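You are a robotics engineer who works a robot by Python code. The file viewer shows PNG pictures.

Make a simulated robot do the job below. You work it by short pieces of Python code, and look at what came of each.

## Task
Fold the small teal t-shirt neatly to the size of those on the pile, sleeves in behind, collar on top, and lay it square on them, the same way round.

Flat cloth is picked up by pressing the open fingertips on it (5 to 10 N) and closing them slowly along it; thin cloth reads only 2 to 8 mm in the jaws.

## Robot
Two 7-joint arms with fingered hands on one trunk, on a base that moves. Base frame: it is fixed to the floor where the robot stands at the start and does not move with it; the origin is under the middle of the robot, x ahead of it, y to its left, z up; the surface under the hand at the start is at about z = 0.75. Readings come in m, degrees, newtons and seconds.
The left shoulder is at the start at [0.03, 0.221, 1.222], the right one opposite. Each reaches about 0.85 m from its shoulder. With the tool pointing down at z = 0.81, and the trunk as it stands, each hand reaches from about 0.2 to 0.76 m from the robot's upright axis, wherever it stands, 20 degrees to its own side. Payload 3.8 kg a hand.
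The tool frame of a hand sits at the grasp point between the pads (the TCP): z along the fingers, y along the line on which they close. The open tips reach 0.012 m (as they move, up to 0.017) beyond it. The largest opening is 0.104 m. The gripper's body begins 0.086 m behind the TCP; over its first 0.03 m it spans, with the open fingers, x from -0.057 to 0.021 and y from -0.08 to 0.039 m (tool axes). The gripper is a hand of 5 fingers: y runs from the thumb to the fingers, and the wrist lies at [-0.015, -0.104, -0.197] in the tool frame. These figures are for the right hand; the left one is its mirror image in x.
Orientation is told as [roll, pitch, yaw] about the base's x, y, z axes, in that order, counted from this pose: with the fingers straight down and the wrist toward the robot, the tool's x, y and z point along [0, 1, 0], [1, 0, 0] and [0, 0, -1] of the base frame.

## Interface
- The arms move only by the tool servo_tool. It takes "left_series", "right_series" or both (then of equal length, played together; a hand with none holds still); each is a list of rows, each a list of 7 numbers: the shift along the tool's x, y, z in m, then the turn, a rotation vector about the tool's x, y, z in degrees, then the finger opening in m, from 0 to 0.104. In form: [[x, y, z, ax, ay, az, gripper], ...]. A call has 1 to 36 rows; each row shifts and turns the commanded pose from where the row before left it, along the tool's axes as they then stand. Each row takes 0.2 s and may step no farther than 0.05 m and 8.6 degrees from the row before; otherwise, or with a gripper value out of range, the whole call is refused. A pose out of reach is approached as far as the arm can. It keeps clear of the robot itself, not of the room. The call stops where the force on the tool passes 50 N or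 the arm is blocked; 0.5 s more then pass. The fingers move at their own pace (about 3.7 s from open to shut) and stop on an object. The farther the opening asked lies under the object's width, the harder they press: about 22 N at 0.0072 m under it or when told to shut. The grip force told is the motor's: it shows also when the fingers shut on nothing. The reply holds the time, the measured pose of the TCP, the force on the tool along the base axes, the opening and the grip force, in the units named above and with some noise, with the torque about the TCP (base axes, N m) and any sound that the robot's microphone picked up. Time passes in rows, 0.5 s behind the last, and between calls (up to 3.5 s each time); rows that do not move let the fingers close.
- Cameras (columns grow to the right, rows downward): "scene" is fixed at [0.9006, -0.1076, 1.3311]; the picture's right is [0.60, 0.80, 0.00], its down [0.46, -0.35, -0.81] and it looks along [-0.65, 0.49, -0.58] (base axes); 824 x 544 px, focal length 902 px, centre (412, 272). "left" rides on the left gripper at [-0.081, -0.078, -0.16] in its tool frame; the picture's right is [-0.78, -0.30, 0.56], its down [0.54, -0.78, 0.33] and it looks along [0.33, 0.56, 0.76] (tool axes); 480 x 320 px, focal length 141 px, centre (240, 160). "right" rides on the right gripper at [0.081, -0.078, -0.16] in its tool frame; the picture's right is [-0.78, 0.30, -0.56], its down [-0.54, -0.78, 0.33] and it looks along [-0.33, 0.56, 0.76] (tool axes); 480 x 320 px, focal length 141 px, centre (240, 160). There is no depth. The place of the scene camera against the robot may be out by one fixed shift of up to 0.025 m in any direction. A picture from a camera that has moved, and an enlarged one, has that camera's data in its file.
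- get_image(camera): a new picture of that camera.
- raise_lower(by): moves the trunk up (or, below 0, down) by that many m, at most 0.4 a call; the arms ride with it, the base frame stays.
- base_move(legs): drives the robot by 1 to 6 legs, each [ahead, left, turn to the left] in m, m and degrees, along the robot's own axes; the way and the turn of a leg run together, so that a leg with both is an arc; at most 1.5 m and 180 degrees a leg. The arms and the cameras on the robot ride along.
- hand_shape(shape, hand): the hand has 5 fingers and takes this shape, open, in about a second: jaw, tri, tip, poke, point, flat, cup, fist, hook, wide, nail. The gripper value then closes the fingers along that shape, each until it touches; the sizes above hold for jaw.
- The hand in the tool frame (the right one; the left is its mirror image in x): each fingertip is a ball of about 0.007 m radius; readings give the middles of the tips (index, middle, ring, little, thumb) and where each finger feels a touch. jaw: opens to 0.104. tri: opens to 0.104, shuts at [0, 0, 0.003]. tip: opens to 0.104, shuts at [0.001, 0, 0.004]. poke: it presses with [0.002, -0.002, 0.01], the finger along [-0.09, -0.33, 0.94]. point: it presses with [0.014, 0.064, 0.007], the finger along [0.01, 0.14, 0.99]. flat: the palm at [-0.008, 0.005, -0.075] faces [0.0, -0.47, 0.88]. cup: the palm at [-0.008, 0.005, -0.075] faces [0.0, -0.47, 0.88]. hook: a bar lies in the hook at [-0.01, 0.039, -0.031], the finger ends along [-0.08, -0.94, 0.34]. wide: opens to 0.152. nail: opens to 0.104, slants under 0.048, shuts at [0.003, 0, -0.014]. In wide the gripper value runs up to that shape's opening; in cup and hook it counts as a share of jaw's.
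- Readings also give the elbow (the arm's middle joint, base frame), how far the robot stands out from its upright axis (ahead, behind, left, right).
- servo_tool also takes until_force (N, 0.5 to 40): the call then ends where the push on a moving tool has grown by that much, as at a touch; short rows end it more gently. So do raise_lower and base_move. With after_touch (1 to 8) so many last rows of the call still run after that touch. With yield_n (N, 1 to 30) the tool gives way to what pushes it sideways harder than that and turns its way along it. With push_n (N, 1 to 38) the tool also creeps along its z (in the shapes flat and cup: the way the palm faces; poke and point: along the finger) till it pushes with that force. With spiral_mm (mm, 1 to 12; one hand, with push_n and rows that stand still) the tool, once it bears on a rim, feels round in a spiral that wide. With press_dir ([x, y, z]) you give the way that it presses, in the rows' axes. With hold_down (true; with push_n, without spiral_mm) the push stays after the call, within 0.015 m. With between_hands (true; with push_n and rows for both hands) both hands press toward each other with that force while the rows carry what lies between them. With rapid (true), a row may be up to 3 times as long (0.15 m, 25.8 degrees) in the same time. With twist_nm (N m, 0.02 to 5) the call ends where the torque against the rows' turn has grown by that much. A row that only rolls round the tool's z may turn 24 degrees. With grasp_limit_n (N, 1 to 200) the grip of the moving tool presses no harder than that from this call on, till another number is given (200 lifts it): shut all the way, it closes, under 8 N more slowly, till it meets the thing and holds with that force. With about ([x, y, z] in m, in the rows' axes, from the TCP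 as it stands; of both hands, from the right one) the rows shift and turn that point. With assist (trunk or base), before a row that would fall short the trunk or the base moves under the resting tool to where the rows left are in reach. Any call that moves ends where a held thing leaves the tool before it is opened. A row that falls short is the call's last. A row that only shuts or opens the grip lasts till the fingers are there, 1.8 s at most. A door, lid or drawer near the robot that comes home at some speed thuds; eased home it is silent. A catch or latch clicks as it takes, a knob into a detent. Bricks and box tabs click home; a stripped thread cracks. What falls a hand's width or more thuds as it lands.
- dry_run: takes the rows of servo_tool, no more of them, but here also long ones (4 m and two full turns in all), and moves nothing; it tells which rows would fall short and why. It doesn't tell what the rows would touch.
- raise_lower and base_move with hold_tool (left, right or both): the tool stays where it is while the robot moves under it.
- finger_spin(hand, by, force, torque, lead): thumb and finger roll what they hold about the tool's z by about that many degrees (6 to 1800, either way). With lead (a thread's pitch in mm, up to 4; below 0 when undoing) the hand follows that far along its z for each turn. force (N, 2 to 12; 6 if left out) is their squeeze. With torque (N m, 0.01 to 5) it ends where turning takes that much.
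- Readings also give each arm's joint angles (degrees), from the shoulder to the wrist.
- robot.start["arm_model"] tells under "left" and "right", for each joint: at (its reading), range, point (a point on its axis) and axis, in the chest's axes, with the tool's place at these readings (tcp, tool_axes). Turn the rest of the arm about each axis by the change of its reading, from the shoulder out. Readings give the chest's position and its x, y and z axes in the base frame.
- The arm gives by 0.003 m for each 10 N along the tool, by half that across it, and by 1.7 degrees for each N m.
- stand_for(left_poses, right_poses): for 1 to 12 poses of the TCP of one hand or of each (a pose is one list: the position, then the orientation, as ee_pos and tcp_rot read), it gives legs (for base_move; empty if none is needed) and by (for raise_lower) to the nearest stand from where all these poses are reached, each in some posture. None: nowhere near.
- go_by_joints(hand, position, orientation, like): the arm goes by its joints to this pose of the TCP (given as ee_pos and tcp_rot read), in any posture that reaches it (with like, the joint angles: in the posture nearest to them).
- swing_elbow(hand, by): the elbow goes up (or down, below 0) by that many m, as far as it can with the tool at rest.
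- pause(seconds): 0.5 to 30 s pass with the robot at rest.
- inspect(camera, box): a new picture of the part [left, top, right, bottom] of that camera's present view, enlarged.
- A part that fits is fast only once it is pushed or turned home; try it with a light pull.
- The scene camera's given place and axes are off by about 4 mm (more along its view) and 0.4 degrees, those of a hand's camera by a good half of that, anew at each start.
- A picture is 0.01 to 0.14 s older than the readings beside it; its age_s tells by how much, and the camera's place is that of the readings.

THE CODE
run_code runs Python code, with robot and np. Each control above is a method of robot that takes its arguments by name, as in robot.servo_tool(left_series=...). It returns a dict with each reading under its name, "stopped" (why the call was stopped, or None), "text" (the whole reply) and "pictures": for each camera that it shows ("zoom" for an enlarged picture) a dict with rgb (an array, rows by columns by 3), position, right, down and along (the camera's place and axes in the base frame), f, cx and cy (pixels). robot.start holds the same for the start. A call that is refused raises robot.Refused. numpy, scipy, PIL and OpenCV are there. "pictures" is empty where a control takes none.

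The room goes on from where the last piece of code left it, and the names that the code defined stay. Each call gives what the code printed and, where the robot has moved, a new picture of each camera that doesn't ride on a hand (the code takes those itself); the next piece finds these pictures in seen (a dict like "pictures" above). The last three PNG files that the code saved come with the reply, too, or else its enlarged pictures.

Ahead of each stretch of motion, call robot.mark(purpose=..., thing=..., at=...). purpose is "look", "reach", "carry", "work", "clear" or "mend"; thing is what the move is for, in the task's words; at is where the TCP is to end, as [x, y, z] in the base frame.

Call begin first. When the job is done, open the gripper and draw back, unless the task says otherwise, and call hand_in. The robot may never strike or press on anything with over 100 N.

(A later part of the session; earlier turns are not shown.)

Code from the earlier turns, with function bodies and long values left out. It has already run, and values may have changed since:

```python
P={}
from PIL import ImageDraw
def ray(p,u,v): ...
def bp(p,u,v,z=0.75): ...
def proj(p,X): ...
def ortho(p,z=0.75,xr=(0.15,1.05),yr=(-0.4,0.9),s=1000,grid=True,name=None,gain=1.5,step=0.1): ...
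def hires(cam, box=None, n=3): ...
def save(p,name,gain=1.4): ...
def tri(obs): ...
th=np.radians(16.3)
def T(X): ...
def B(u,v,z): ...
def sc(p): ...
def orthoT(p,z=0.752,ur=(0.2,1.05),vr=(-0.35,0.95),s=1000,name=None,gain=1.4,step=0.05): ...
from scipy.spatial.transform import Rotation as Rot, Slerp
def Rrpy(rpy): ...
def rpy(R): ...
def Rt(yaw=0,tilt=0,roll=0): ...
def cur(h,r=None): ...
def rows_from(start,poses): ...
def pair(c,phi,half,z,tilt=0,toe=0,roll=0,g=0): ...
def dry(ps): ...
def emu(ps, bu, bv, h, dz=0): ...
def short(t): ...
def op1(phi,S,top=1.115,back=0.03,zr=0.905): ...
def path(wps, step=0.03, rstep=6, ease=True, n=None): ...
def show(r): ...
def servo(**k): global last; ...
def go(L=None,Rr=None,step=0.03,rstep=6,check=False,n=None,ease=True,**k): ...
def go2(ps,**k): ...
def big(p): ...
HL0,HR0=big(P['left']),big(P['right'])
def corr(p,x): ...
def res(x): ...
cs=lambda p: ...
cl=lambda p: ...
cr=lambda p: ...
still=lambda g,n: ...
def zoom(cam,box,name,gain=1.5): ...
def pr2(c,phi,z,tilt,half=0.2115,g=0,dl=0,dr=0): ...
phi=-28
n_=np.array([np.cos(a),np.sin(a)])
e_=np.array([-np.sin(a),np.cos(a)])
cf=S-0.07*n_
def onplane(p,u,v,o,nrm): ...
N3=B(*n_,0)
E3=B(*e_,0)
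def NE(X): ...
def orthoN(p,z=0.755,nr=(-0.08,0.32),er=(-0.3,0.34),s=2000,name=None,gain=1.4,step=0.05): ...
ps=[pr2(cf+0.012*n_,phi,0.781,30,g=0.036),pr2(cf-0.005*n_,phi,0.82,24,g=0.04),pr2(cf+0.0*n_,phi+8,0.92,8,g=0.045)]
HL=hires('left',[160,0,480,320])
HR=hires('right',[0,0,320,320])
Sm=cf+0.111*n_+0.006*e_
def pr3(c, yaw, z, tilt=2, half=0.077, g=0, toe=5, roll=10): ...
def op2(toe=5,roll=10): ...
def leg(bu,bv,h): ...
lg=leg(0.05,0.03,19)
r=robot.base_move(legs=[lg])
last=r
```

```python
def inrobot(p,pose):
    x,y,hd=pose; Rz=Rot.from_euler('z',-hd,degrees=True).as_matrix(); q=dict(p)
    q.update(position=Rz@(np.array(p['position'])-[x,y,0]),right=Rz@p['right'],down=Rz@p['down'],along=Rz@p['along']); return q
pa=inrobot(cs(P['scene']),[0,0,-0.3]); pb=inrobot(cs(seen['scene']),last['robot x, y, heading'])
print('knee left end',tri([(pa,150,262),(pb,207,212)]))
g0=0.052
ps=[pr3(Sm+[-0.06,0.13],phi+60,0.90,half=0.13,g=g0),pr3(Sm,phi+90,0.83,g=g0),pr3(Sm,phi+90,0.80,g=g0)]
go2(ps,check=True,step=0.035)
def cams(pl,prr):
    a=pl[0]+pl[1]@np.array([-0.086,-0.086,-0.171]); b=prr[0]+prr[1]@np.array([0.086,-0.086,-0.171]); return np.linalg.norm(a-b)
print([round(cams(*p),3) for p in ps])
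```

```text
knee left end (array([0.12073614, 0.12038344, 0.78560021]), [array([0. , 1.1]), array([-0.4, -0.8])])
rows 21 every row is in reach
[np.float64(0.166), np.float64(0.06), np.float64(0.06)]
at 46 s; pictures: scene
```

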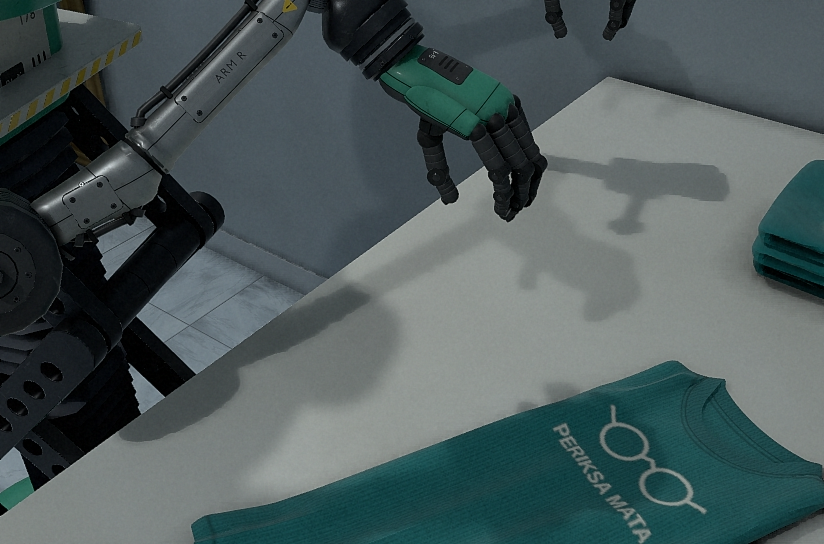

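```python
g0=0.058
ps=[pr3(Sm+[-0.06,0.13],phi+60,0.90,half=0.13,g=g0),pr3(Sm,phi+90,0.83,g=g0),pr3(Sm,phi+90,0.80,g=g0)]
robot.mark(purpose='reach',thing='small teal t-shirt',at=list(ps[-1][0][0]))
r=go2(ps,step=0.035)
HL=hires('left',[160,0,480,320]); HR=hires('right',[0,0,320,320])
def marks(im,nr=(-0.08,0.32),er=(-0.3,0.34),s=2000):
    d=ImageDraw.Draw(im)
    for h in('left','right'):
        o,R=cur(h)
        for t in last[h+'_fingertips']:
            q=NE(o+R@np.array(t)); x=(er[1]-q[1])*s; y=(nr[1]-q[0])*s; d.ellipse([x-14,y-14,x+14,y+14],outline=(255,0,0))
    return im
marks(orthoN(cl(HL),z=0.76)).save('a.png');marks(orthoN(cr(HR),z=0.76)).save('b.png')
```

```text
rows 21 every row is in reach
t 50.7 stopped None
left uvz [0.5474 0.0873 0.8034] rot [-10.0, -2.2, 73.3] F [-0.3, -0.3, -0.2] gap 0.0569 gf 0.1 q [44.1, -8.2, -69.7, 67.7, -5.7, -91.4, 106.0]
right uvz [0.6825 0.0148 0.7969] rot [9.9, -1.7, 83.3] F [0.3, -0.2, 0.3] gap 0.0561 gf 0.1 q [45.1, 24.6, -24.7, 50.3, 70.6, -66.8, -52.0]
at 51 s; pictures: scene, a.png, b.png
```

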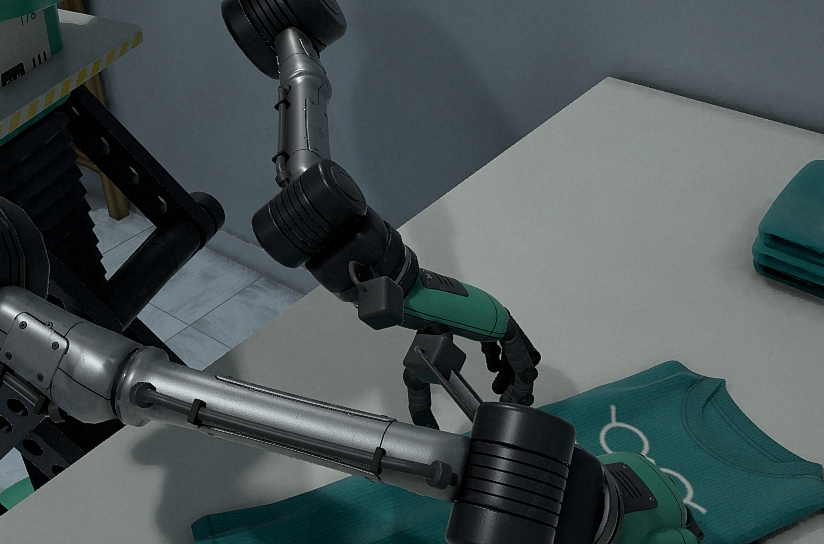

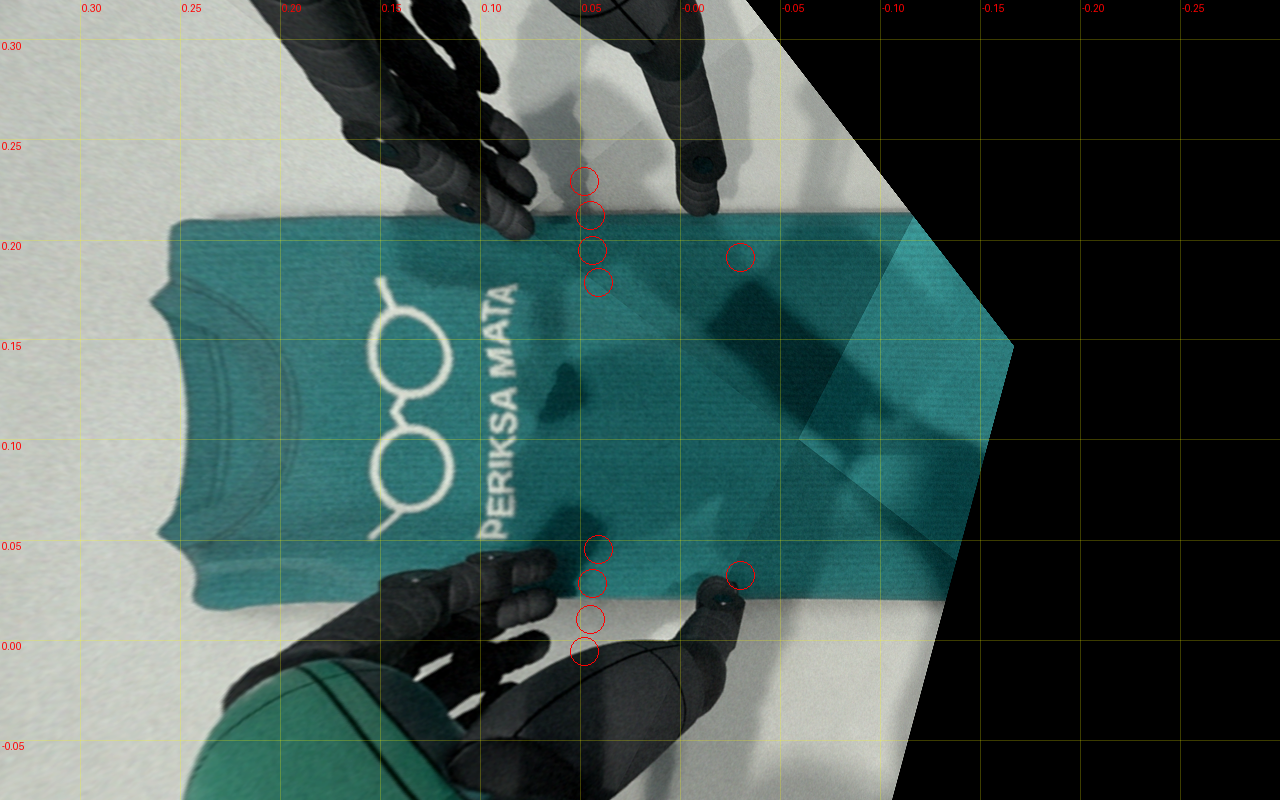

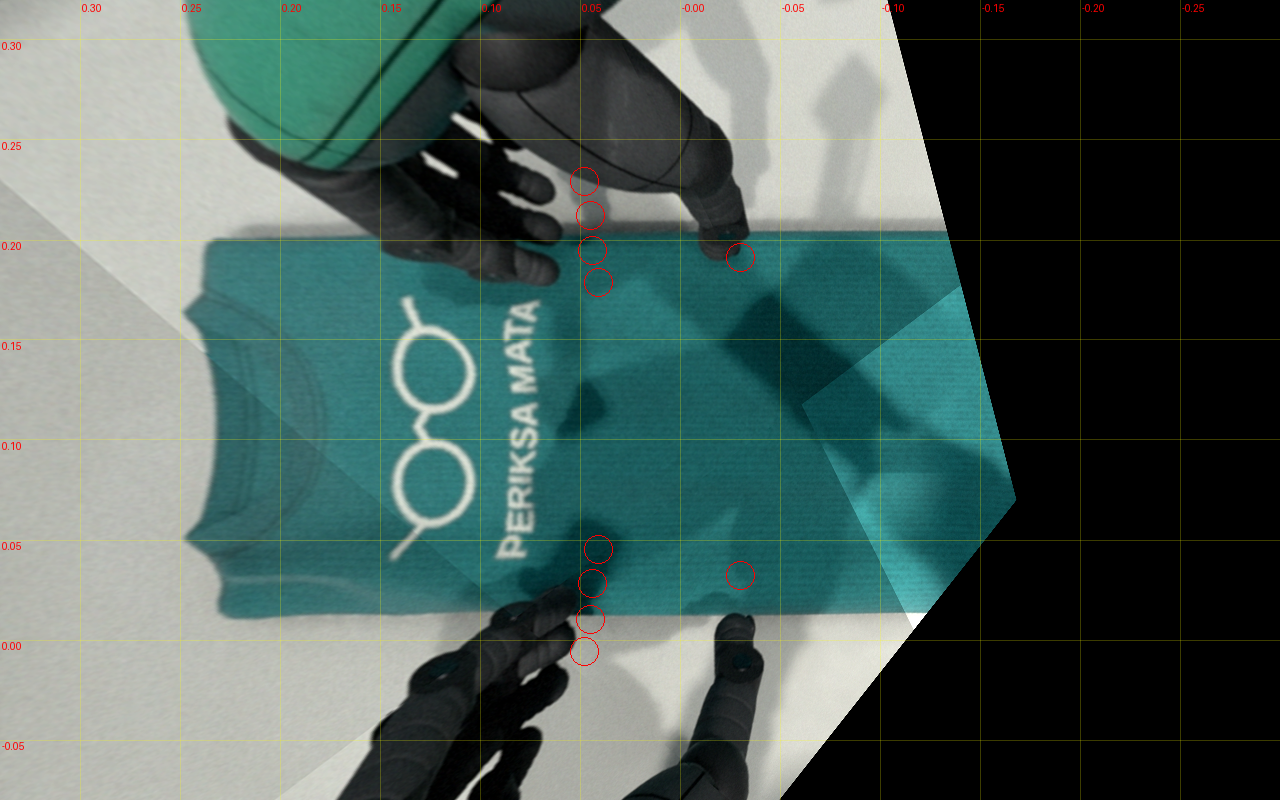

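```python
half=0.073
p=pr3(Sm,phi+90,0.780,half=half,g=g0)
p=((p[0][0]+0.002*E3,p[0][1],g0),(p[1][0]-0.001*E3,p[1][1],g0))
robot.mark(purpose='reach',thing='small teal t-shirt',at=list(p[0][0]-[0,0,0.01]))
r=go2([p],n=3)
def down_in_tool(h): return [float(a) for a in cur(h)[1].T@np.array([0,0,-1.0])]
r=servo(left_series=still(g0,6),right_series=still(g0,6),push_n=7)
for h in('left','right'):
    Fz=r[h+'_contact_force'][2]; M=r[h+'_moment']; off=np.array([-M[1],M[0],0])/max(Fz,1); print(h,M,'load at n,e',off@N3,off@E3,NE(cur(h)[0]))
zoom('left',[190,110,400,250],'a.png',1.3);zoom('right',[80,110,290,250],'b.png',1.3)
```

```text
rows 3 every row is in reach
t 51.8 stopped None
left uvz [0.5498 0.0874 0.7841] rot [-9.8, -1.7, 73.3] F [-0.6, -0.8, 0.6] gap 0.0569 gf 0.1 q [47.1, -8.3, -74.9, 63.3, -0.4, -88.2, 109.9]
right uvz [0.6783 0.016  0.7766] rot [9.6, -2.2, 83.3] F [0.6, 0.0, 0.1] gap 0.0561 gf 0.0 q [44.0, 23.5, -24.5, 47.9, 70.9, -64.4, -54.8]
t 53.5 stopped None
left uvz [0.5517 0.0865 0.7711] rot [-9.9, -1.8, 73.2] F [-1.2, -0.4, 4.5] gap 0.0573 gf 0.1 q [46.6, -9.7, -75.1, 59.5, -1.2, -85.6, 110.5]
right uvz [0.676  0.0181 0.762 ] rot [9.5, -2.2, 83.3] F [0.3, -0.1, 4.5] gap 0.0578 gf 0.0 q [44.3, 22.1, -24.4, 44.5, 71.0, -62.8, -57.3]
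left [0.13, -0.06, 0.01] load at n,e 0.00719800449799096 0.030992489578271182 [0.0393 0.0081 0.7711]
right [-0.11, 0.07, 0.03] load at n,e -0.01027533205651272 -0.027091026631855582 [0.1812 0.006  0.762 ]
at 54 s; pictures: scene, a.png, b.png
```

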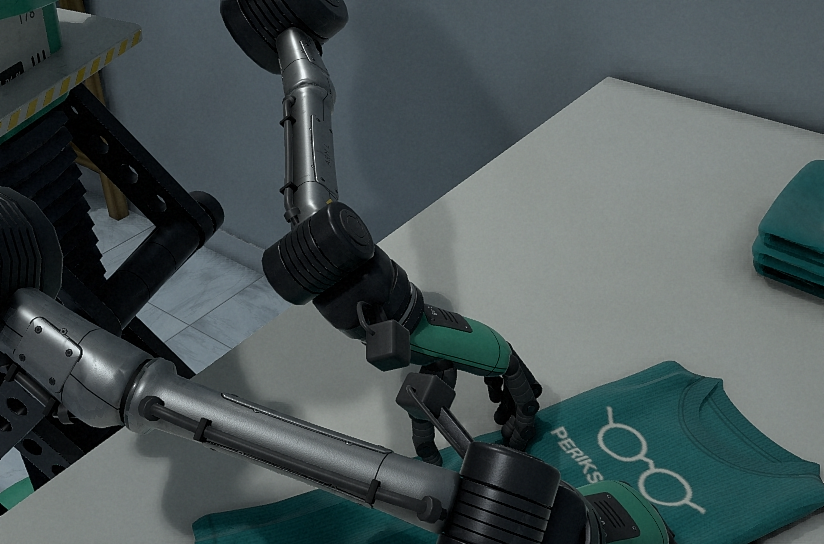

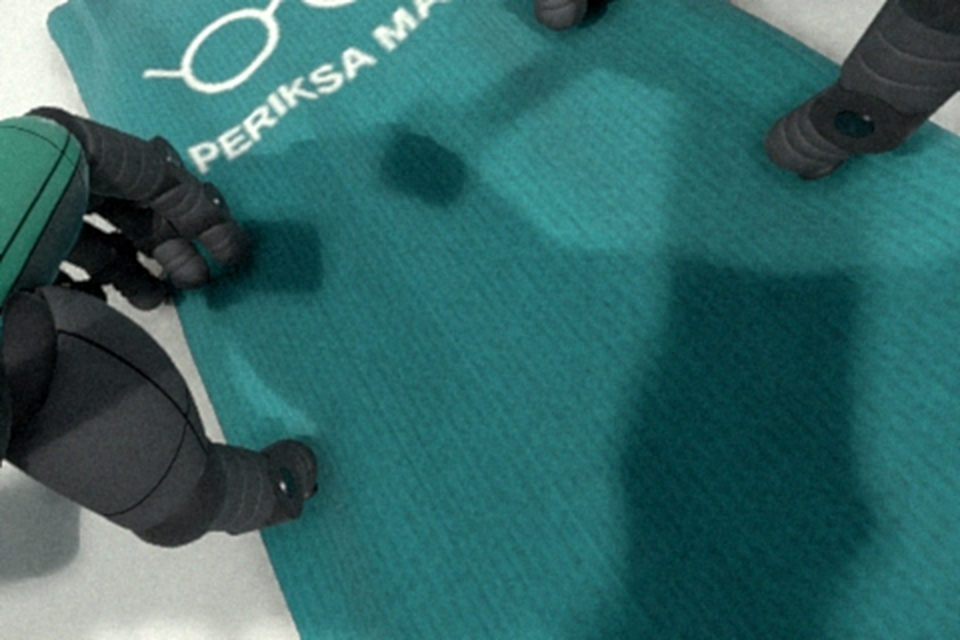

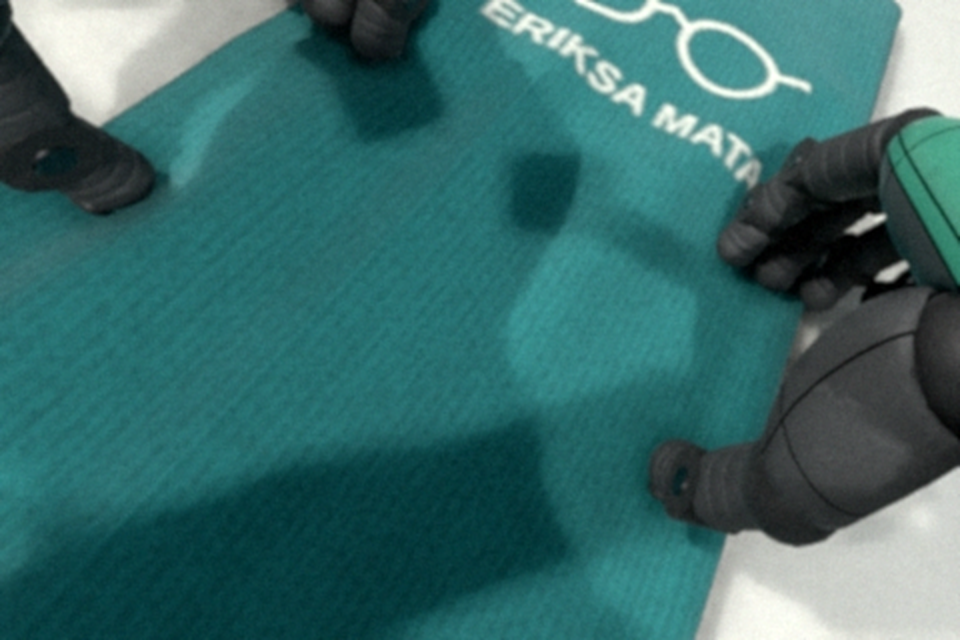

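```python
robot.mark(purpose='work',thing='small teal t-shirt',at=list(cur('left')[0]))
gs=[g0,g0,g0]+list(np.arange(0.053,0.012,-0.005))+[0,0,0]
Ls=[[0,0,0,0,0,0,float(g)] for g in gs]; Rs=[list(a) for a in Ls]
Ls[0][3]=-1.5; Rs[0][3]=1.5
r=servo(left_series=Ls,right_series=Rs,push_n=7)
print(r['left_fingertips'],r['right_fingertips'],NE(cur('left')[0]),NE(cur('right')[0]))
zoom('left',[190,100,400,240],'a.png',1.3);zoom('right',[80,100,290,240],'b.png',1.3)
```

```text
t 60.4 stopped None
left uvz [0.5531 0.0867 0.7697] rot [-9.9, -3.8, 73.6] F [0.3, 1.2, 8.9] gap 0.0111 gf 21.8 q [46.5, -10.8, -75.9, 57.6, -2.9, -85.7, 111.5]
right uvz [0.6758 0.0197 0.7603] rot [9.3, -1.4, 83.8] F [1.3, 1.5, 7.9] gap 0.0118 gf 22.3 q [45.3, 21.4, -25.0, 43.0, 70.4, -63.0, -57.7]
[[-0.0064, 0.014, 0.0043], [0.0106, 0.0126, 0.0033], [0.0268, 0.0092, -0.0007], [0.0424, 0.0114, -0.0123], [-0.0005, -0.0053, 0.0006]] [[0.0076, 0.0142, 0.0039], [-0.0108, 0.0142, 0.0029], [-0.0284, 0.0098, 0.0011], [-0.042, 0.0108, -0.012], [0.0024, -0.0013, -0.0007]] [0.0405 0.0088 0.7697] [0.1803 0.0073 0.7603]
at 60 s; pictures: scene, a.png, b.png
```

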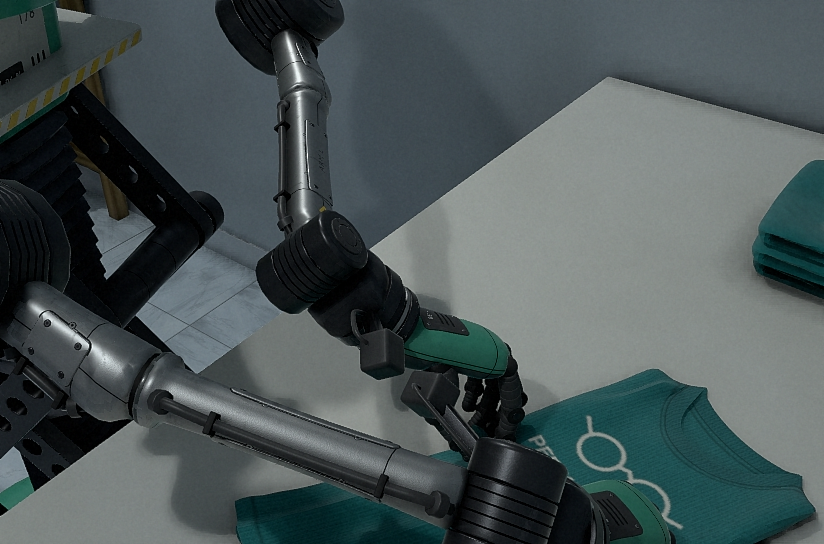

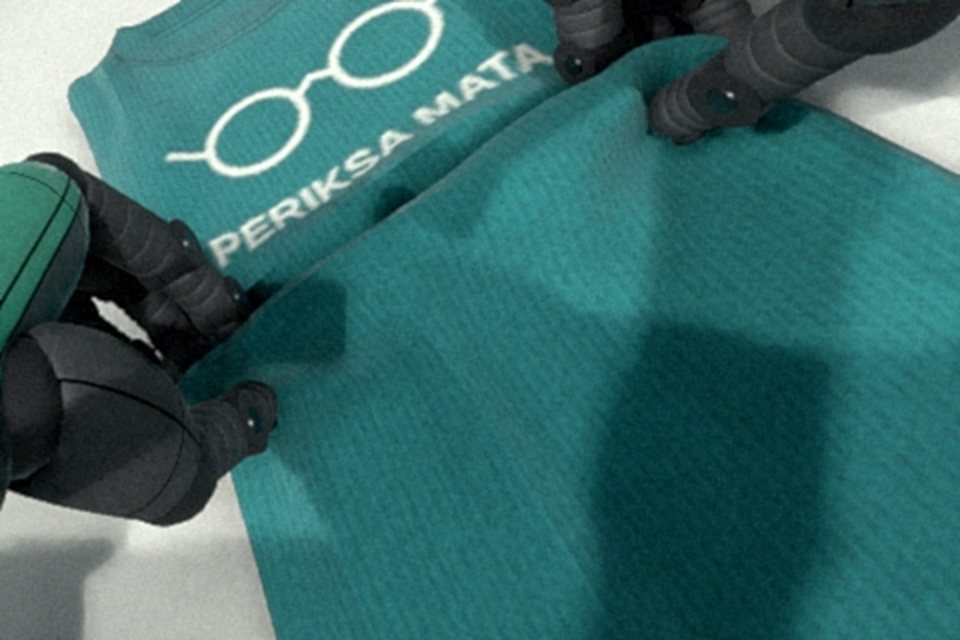

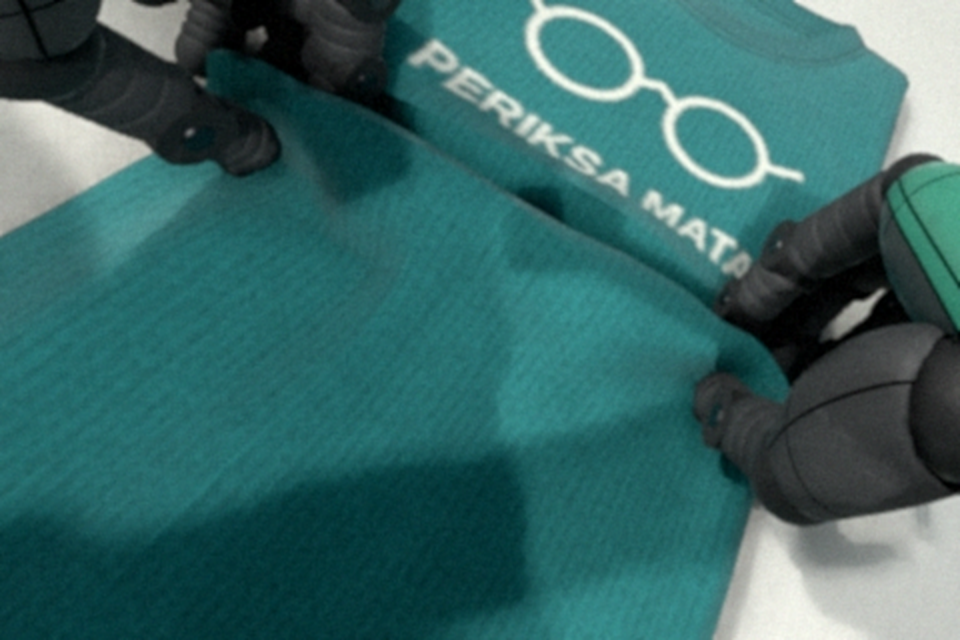

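```python
p0=cs(P['scene'])
for a in((135,212),(230,256),(305,292),(122,218)): print('floor',a,T(bp(p0,*a,0.0)).round(3))
for a in((608,77),(823,133),(0,516)): print('table',T(bp(p0,*a,0.749)).round(3))
pl0,Rl0=cur('left'); pr0,Rr0=cur('right'); c0=(pl0+pr0)/2
d0=pl0-pr0; yaw0=np.degrees(np.arctan2(-d0[0],d0[1])-th); print('yaw0',yaw0,np.linalg.norm(d0[:2]))
Rp0=Rot.from_euler('z',np.degrees(th)+yaw0,degrees=True).as_matrix()
def rig(c,yaw,z,tilt=0,g=0,spread=0.001):
    Rp=Rot.from_euler('xyz',[0,-tilt,np.degrees(th)+yaw],degrees=True).as_matrix(); o=B(c[0],c[1],z); hw=np.linalg.norm(d0[:2])/2+spread
    return (o+Rp@[0,hw,0]+[0,0,0.0042],Rp@Rp0.T@Rl0,g),(o-Rp@[0,hw,0]-[0,0,0.0042],Rp@Rp0.T@Rr0,g)
Sg=T(c0)[:2]; print(Sg,c0[2])
def op3(): return [rig(Sg,yaw0,0.9,3),rig(Sg,yaw0,1.0,10),rig(Sg+[0,0.1],35,1.07,20)]
print(short(dry(op3())))
def op4(): return [rig((0.70,0.587),0,1.075,25),rig((0.88,0.587),0,1.06,30),rig((0.87,0.587),0,1.02,30),rig((0.76,0.587),0,0.94,30),rig((0.665,0.587),0,0.84,30),rig((0.6,0.587),0,0.9,25)]
for b in((0.10,0.585,0),(0.10,0.5,0),(0.10,0.45,0),(0.09,0.45,8),(0.10,0.40,0),(0.09,0.40,10),(0.08,0.5,0)):
    pre=emu(op4(),*b); print(b,short(dry(op3()+pre)))
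```

```text
floor (135, 212) [-1.068  0.871  0.   ]
floor (230, 256) [-0.7   0.88  0.  ]
floor (305, 292) [-0.441  0.883  0.   ]
floor (122, 218) [-1.071  0.83   0.   ]
table [0.274 0.875 0.749]
table [0.601 0.882 0.749]
table [ 0.285 -0.189  0.749]
yaw0 61.39344012696007 0.13981273189520335
[0.61442509 0.05318926] 0.765
every row is in reach
(0.1, 0.585, 0) every row is in reach
(0.1, 0.5, 0) every row is in reach
(0.1, 0.45, 0) every row is in reach
(0.09, 0.45, 8) every row is in reach
(0.1, 0.4, 0) right : row 5, 6 (row 5: joint 2 at its end ; short by 0.019 m and 0.0 degrees
(0.09, 0.4, 10) every row is in reach
(0.08, 0.5, 0) every row is in reach
at 60 s; pictures: scene
```

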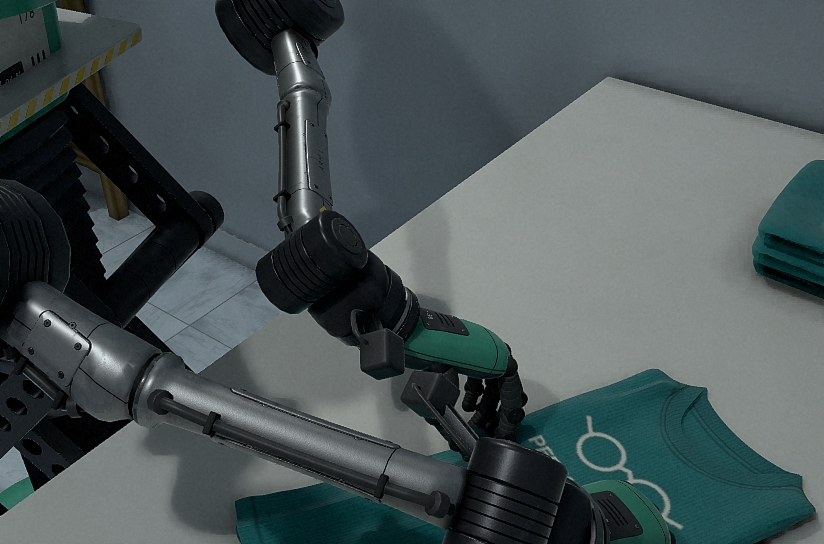

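```python
ps=[rig(Sg,yaw0,0.88,2),rig(Sg,yaw0,1.0,8)]
robot.mark(purpose='work',thing='small teal t-shirt',at=list(ps[-1][0][0]))
r=go2(ps,step=0.014,rstep=3)
HL=hires('left',[160,0,480,320]); HR=hires('right',[0,0,320,320]); save(HL,'a.png',1.3); save(HR,'b.png',1.3)
```

```text
rows 21 every row is in reach
t 65.2 stopped None
left uvz [0.5535 0.0876 1.0006] rot [-9.3, -11.2, 73.4] F [-0.1, -0.3, -0.6] gap 0.0084 gf 22.3 q [83.2, -5.4, -88.6, 82.4, 32.8, -109.5, 118.8]
right uvz [0.679  0.0193 0.9895] rot [8.8, -8.7, 83.6] F [0.5, 0.0, -0.6] gap 0.0073 gf 22.1 q [47.9, 33.4, -18.7, 76.4, 74.2, -79.7, -33.7]
at 67 s; pictures: scene, a.png, b.png
```

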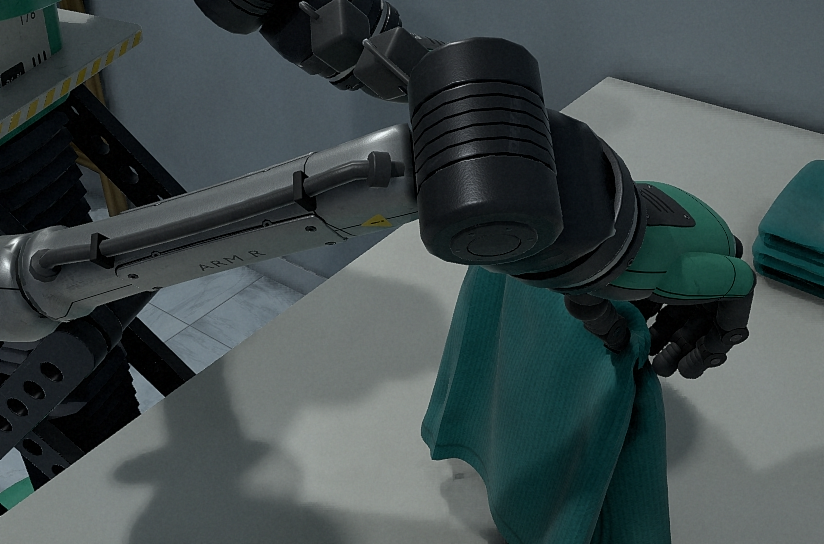

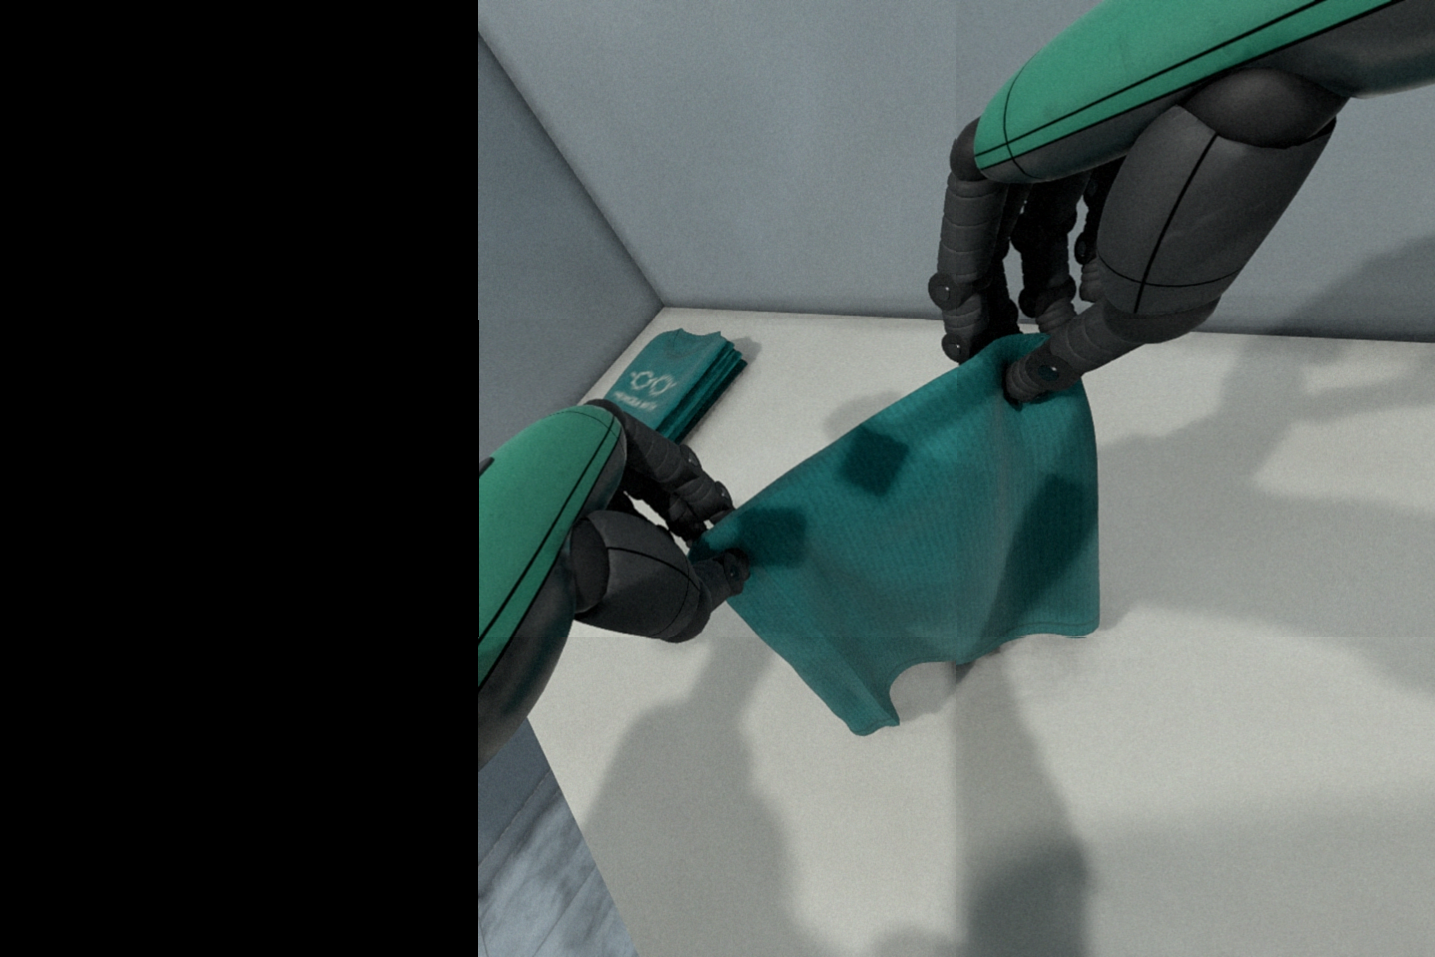

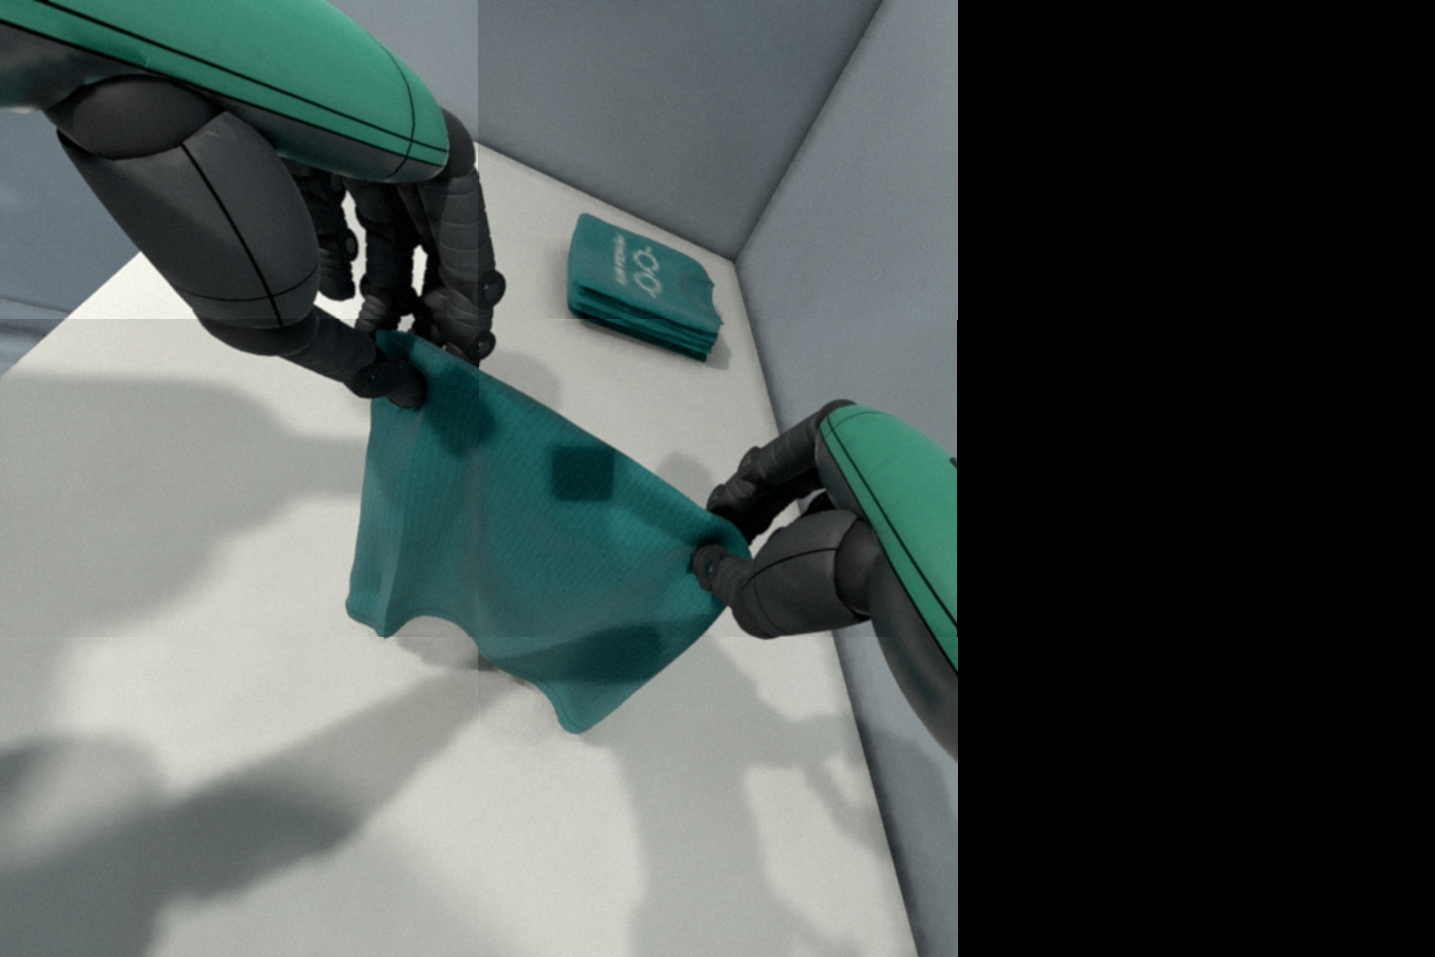

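```python
ps=[rig(Sg+[0.0,0.07],45,1.05,16),rig((0.634,0.30),8,1.08,25)]
robot.mark(purpose='carry',thing='small teal t-shirt',at=list(ps[-1][0][0]))
r=go2(ps,step=0.02,rstep=3.5)
print(r['left_elbow'],T(r['left_elbow']),T(r['right_elbow']),r['stands out'])
zoom('scene',[450,60,824,420],'a.png',1.9)
HL=hires('left',[160,0,480,320]); HR=hires('right',[0,0,320,320]); save(HL,'b.png',1.3); save(HR,'c.png',1.3)
```

```text
rows 20 every row is in reach
t 71.8 stopped None
left uvz [0.6237 0.3701 1.0843] rot [-7.6, -28.9, 19.5] F [-0.1, -1.1, -1.2] gap 0.0073 gf 22.3 q [95.0, 51.2, -94.3, 96.1, 45.9, -29.3, 56.9]
right uvz [0.6439 0.2301 1.0761] rot [6.4, -26.0, 31.1] F [-0.4, -0.3, -0.7] gap 0.0069 gf 22.0 q [53.5, 11.4, -44.1, 96.7, -1.0, -78.3, 51.4]
[-0.022, 0.53, 1.224] [0.12763764 0.51487147 1.224     ] [ 0.38426929 -0.12497493  1.0501    ] [0.7, 0.37, 0.5, 0.34]
at 72 s; pictures: scene, a.png, b.png, c.png
```

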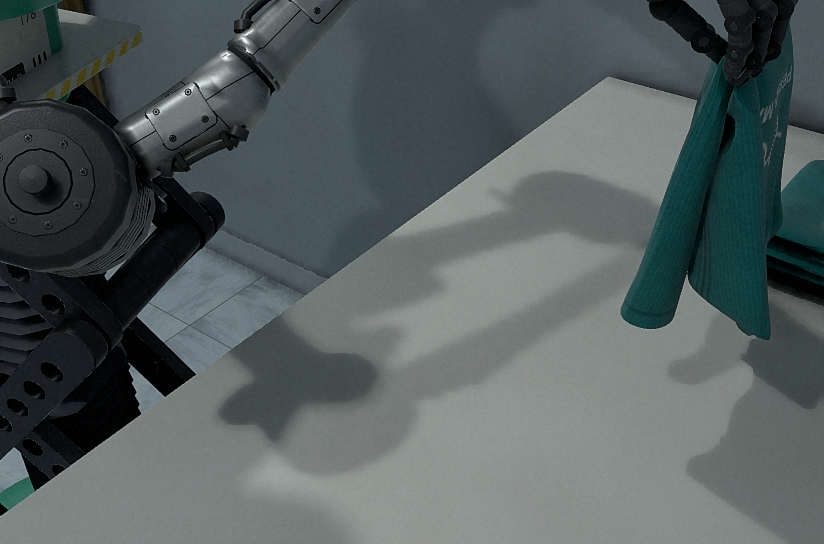

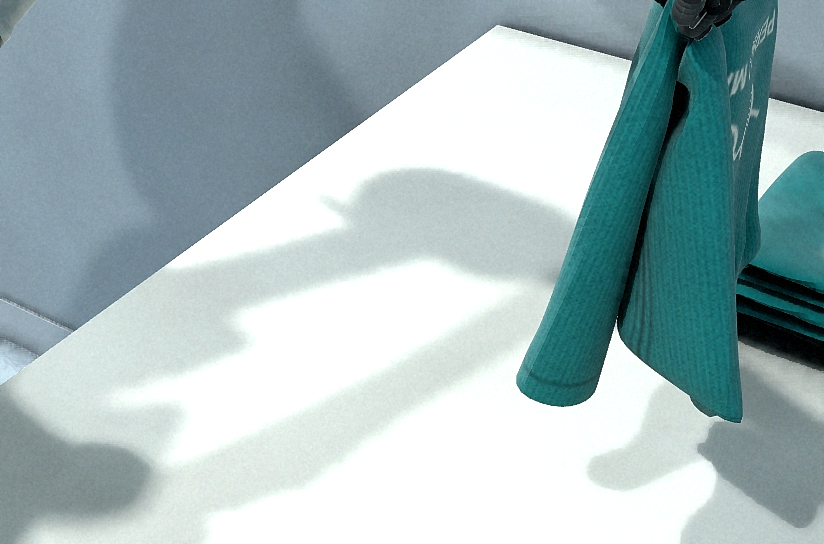

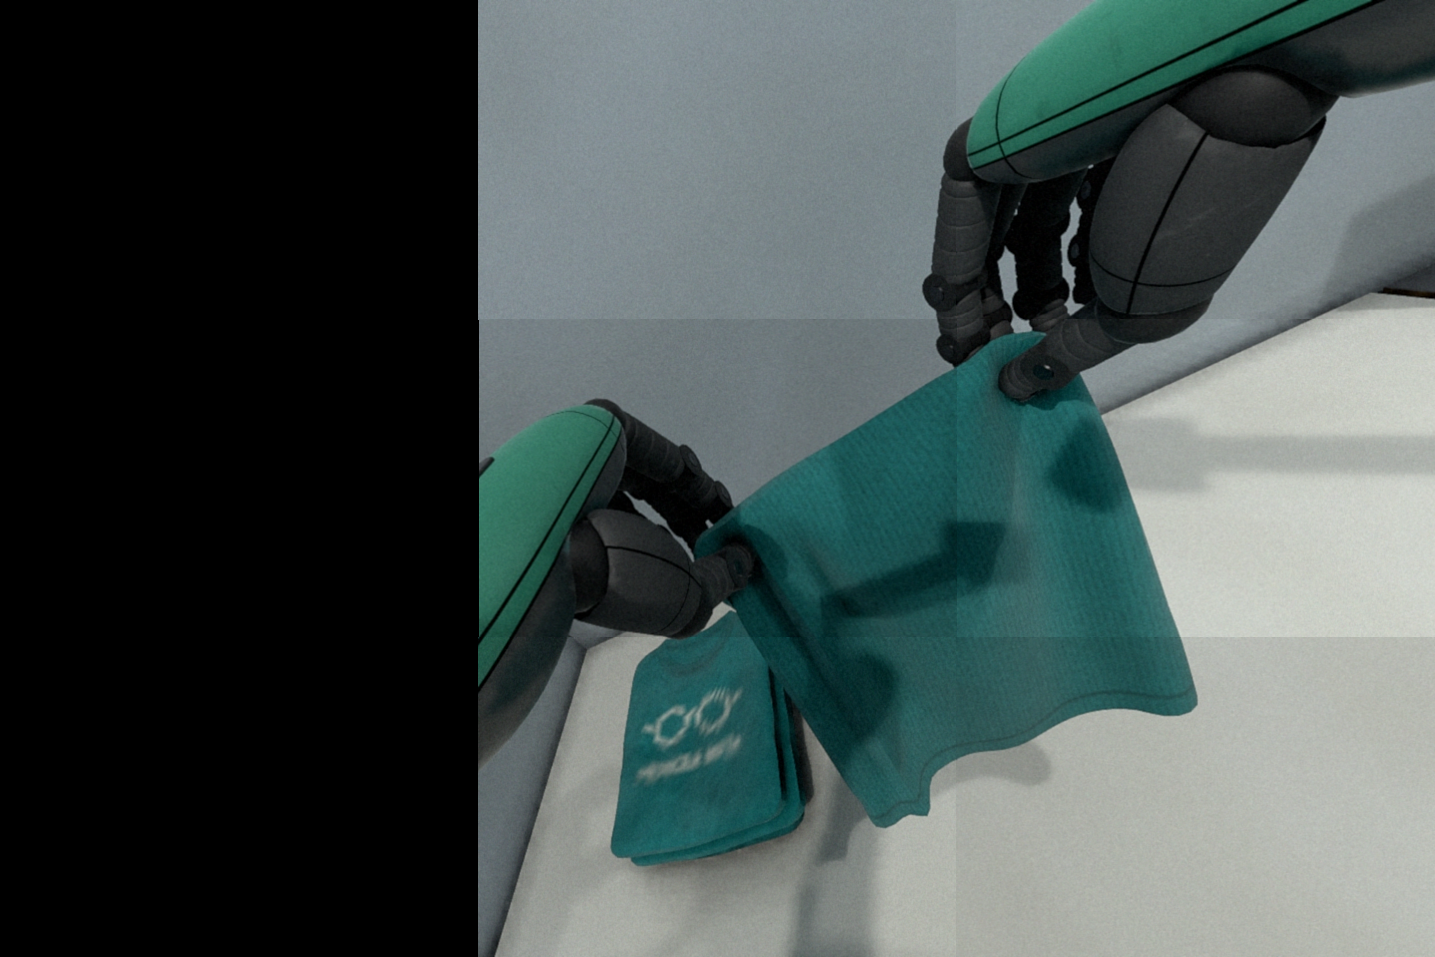

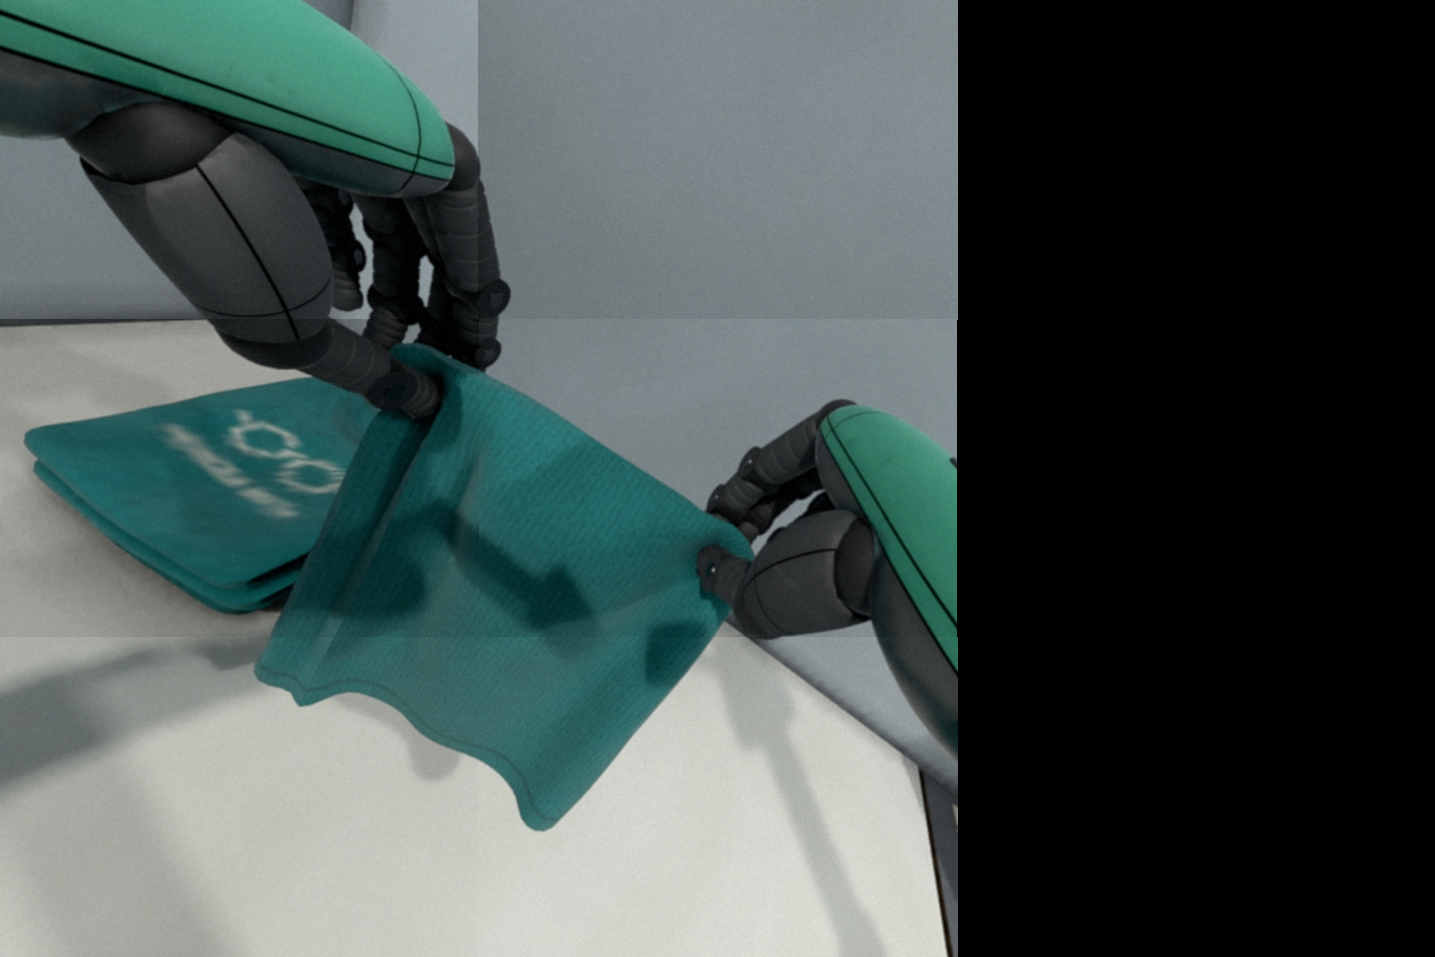

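```python
sN=cs(seen['scene']); cm=(cur('left')[0]+cur('right')[0])/2
Rq=Rot.from_euler('z',np.degrees(th)+8,degrees=True).as_matrix()
rel=lambda X:(Rq.T@(X-cm)).round(3)
X,e=tri([(cs(seen['scene']),632,322),(cl(HL),1190,712),(cr(HR),545,829)]); print('right hem corner',rel(X),e)
X,e=tri([(cl(HL),925,815),(cr(HR),302,706)]); print('left hem kink',rel(X),e)
X,e=tri([(cl(HL),880,827),(cr(HR),258,676)]); print('left hem corner',rel(X),e)
print('collar half right corner',rel(onplane(sN,768,338,cm-Rq@[0,0.09,0],Rq@[0,1,0])), rel(onplane(sN,689,278,cm-Rq@[0,0.08,0],Rq@[0,1,0])))
orthoT(cl(HL),z=0.808,ur=(0.58,0.95),vr=(0.42,0.75),s=2400,name='a.png',gain=1.7)
for a,b in(((614,852),(27,440)),((778,818),(240,590))): 
    X,e=tri([(cl(HL),*a),(cr(HR),*b)]); print(T(X).round(3),e)
def op4(t=48): return [rig((0.75,0.587),0,1.08,40),rig((0.925,0.587),0,1.07,t),rig((0.925,0.587),0,1.02,t),rig((0.78,0.587),0,0.93,t),rig((0.665,0.587),0,0.84,45),rig((0.6,0.587),0,0.9,35)]
for b in((0.10,0.47,0),(0.095,0.47,5),(0.095,0.44,6),(0.085,0.42,10),(0.10,0.52,0)):
    print(b,short(dry(emu(op4(),*b))))
```

```text
right hem corner [-0.032 -0.09  -0.229] [array([-8.4,  1.1]), array([ 1.7, -1.2]), array([  0.6, -13.8])]
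left hem kink [-0.036  0.068 -0.214] [array([6.5, 8.4]), array([ 5.7, -8.9])]
left hem corner [-0.034  0.095 -0.208] [array([5.9, 8.4]), array([ 6.2, -8.8])]
collar half right corner [ 0.078 -0.09  -0.2  ] [ 0.01  -0.08  -0.174]
[0.626 0.637 0.838] [array([5.5, 7.4]), array([  5.3, -10.5])]
[0.684 0.552 0.682] [array([2.2, 3.8]), array([ 3. , -3.9])]
(0.1, 0.47, 0) right : row 2, 3 (row 2: the arm is stretched; short by 0.008 m and 0.0 degrees
(0.095, 0.47, 5) right : row 3 (row 3: the arm is stretched; short by 0.013 m and 0.0 degrees
(0.095, 0.44, 6) left : row 3 (row 3: the arm is stretched; short by 0.031 m and 0.0 degrees || right : row 3 (row 3: the arm is stretched; short by 0.047 m and 0.0 degrees
(0.085, 0.42, 10) left : row 2, 3, 4 (row 2: the arm is stretched; short by 0.025 m and 1.0 degrees || right : row 2, 3 (row 2: the arm is stretched; short by 0.003 m and 0.0 degrees
(0.1, 0.52, 0) right : row 3 (row 3: the arm is stretched; short by 0.008 m and 0.0 degrees
at 72 s; pictures: scene, a.png
```

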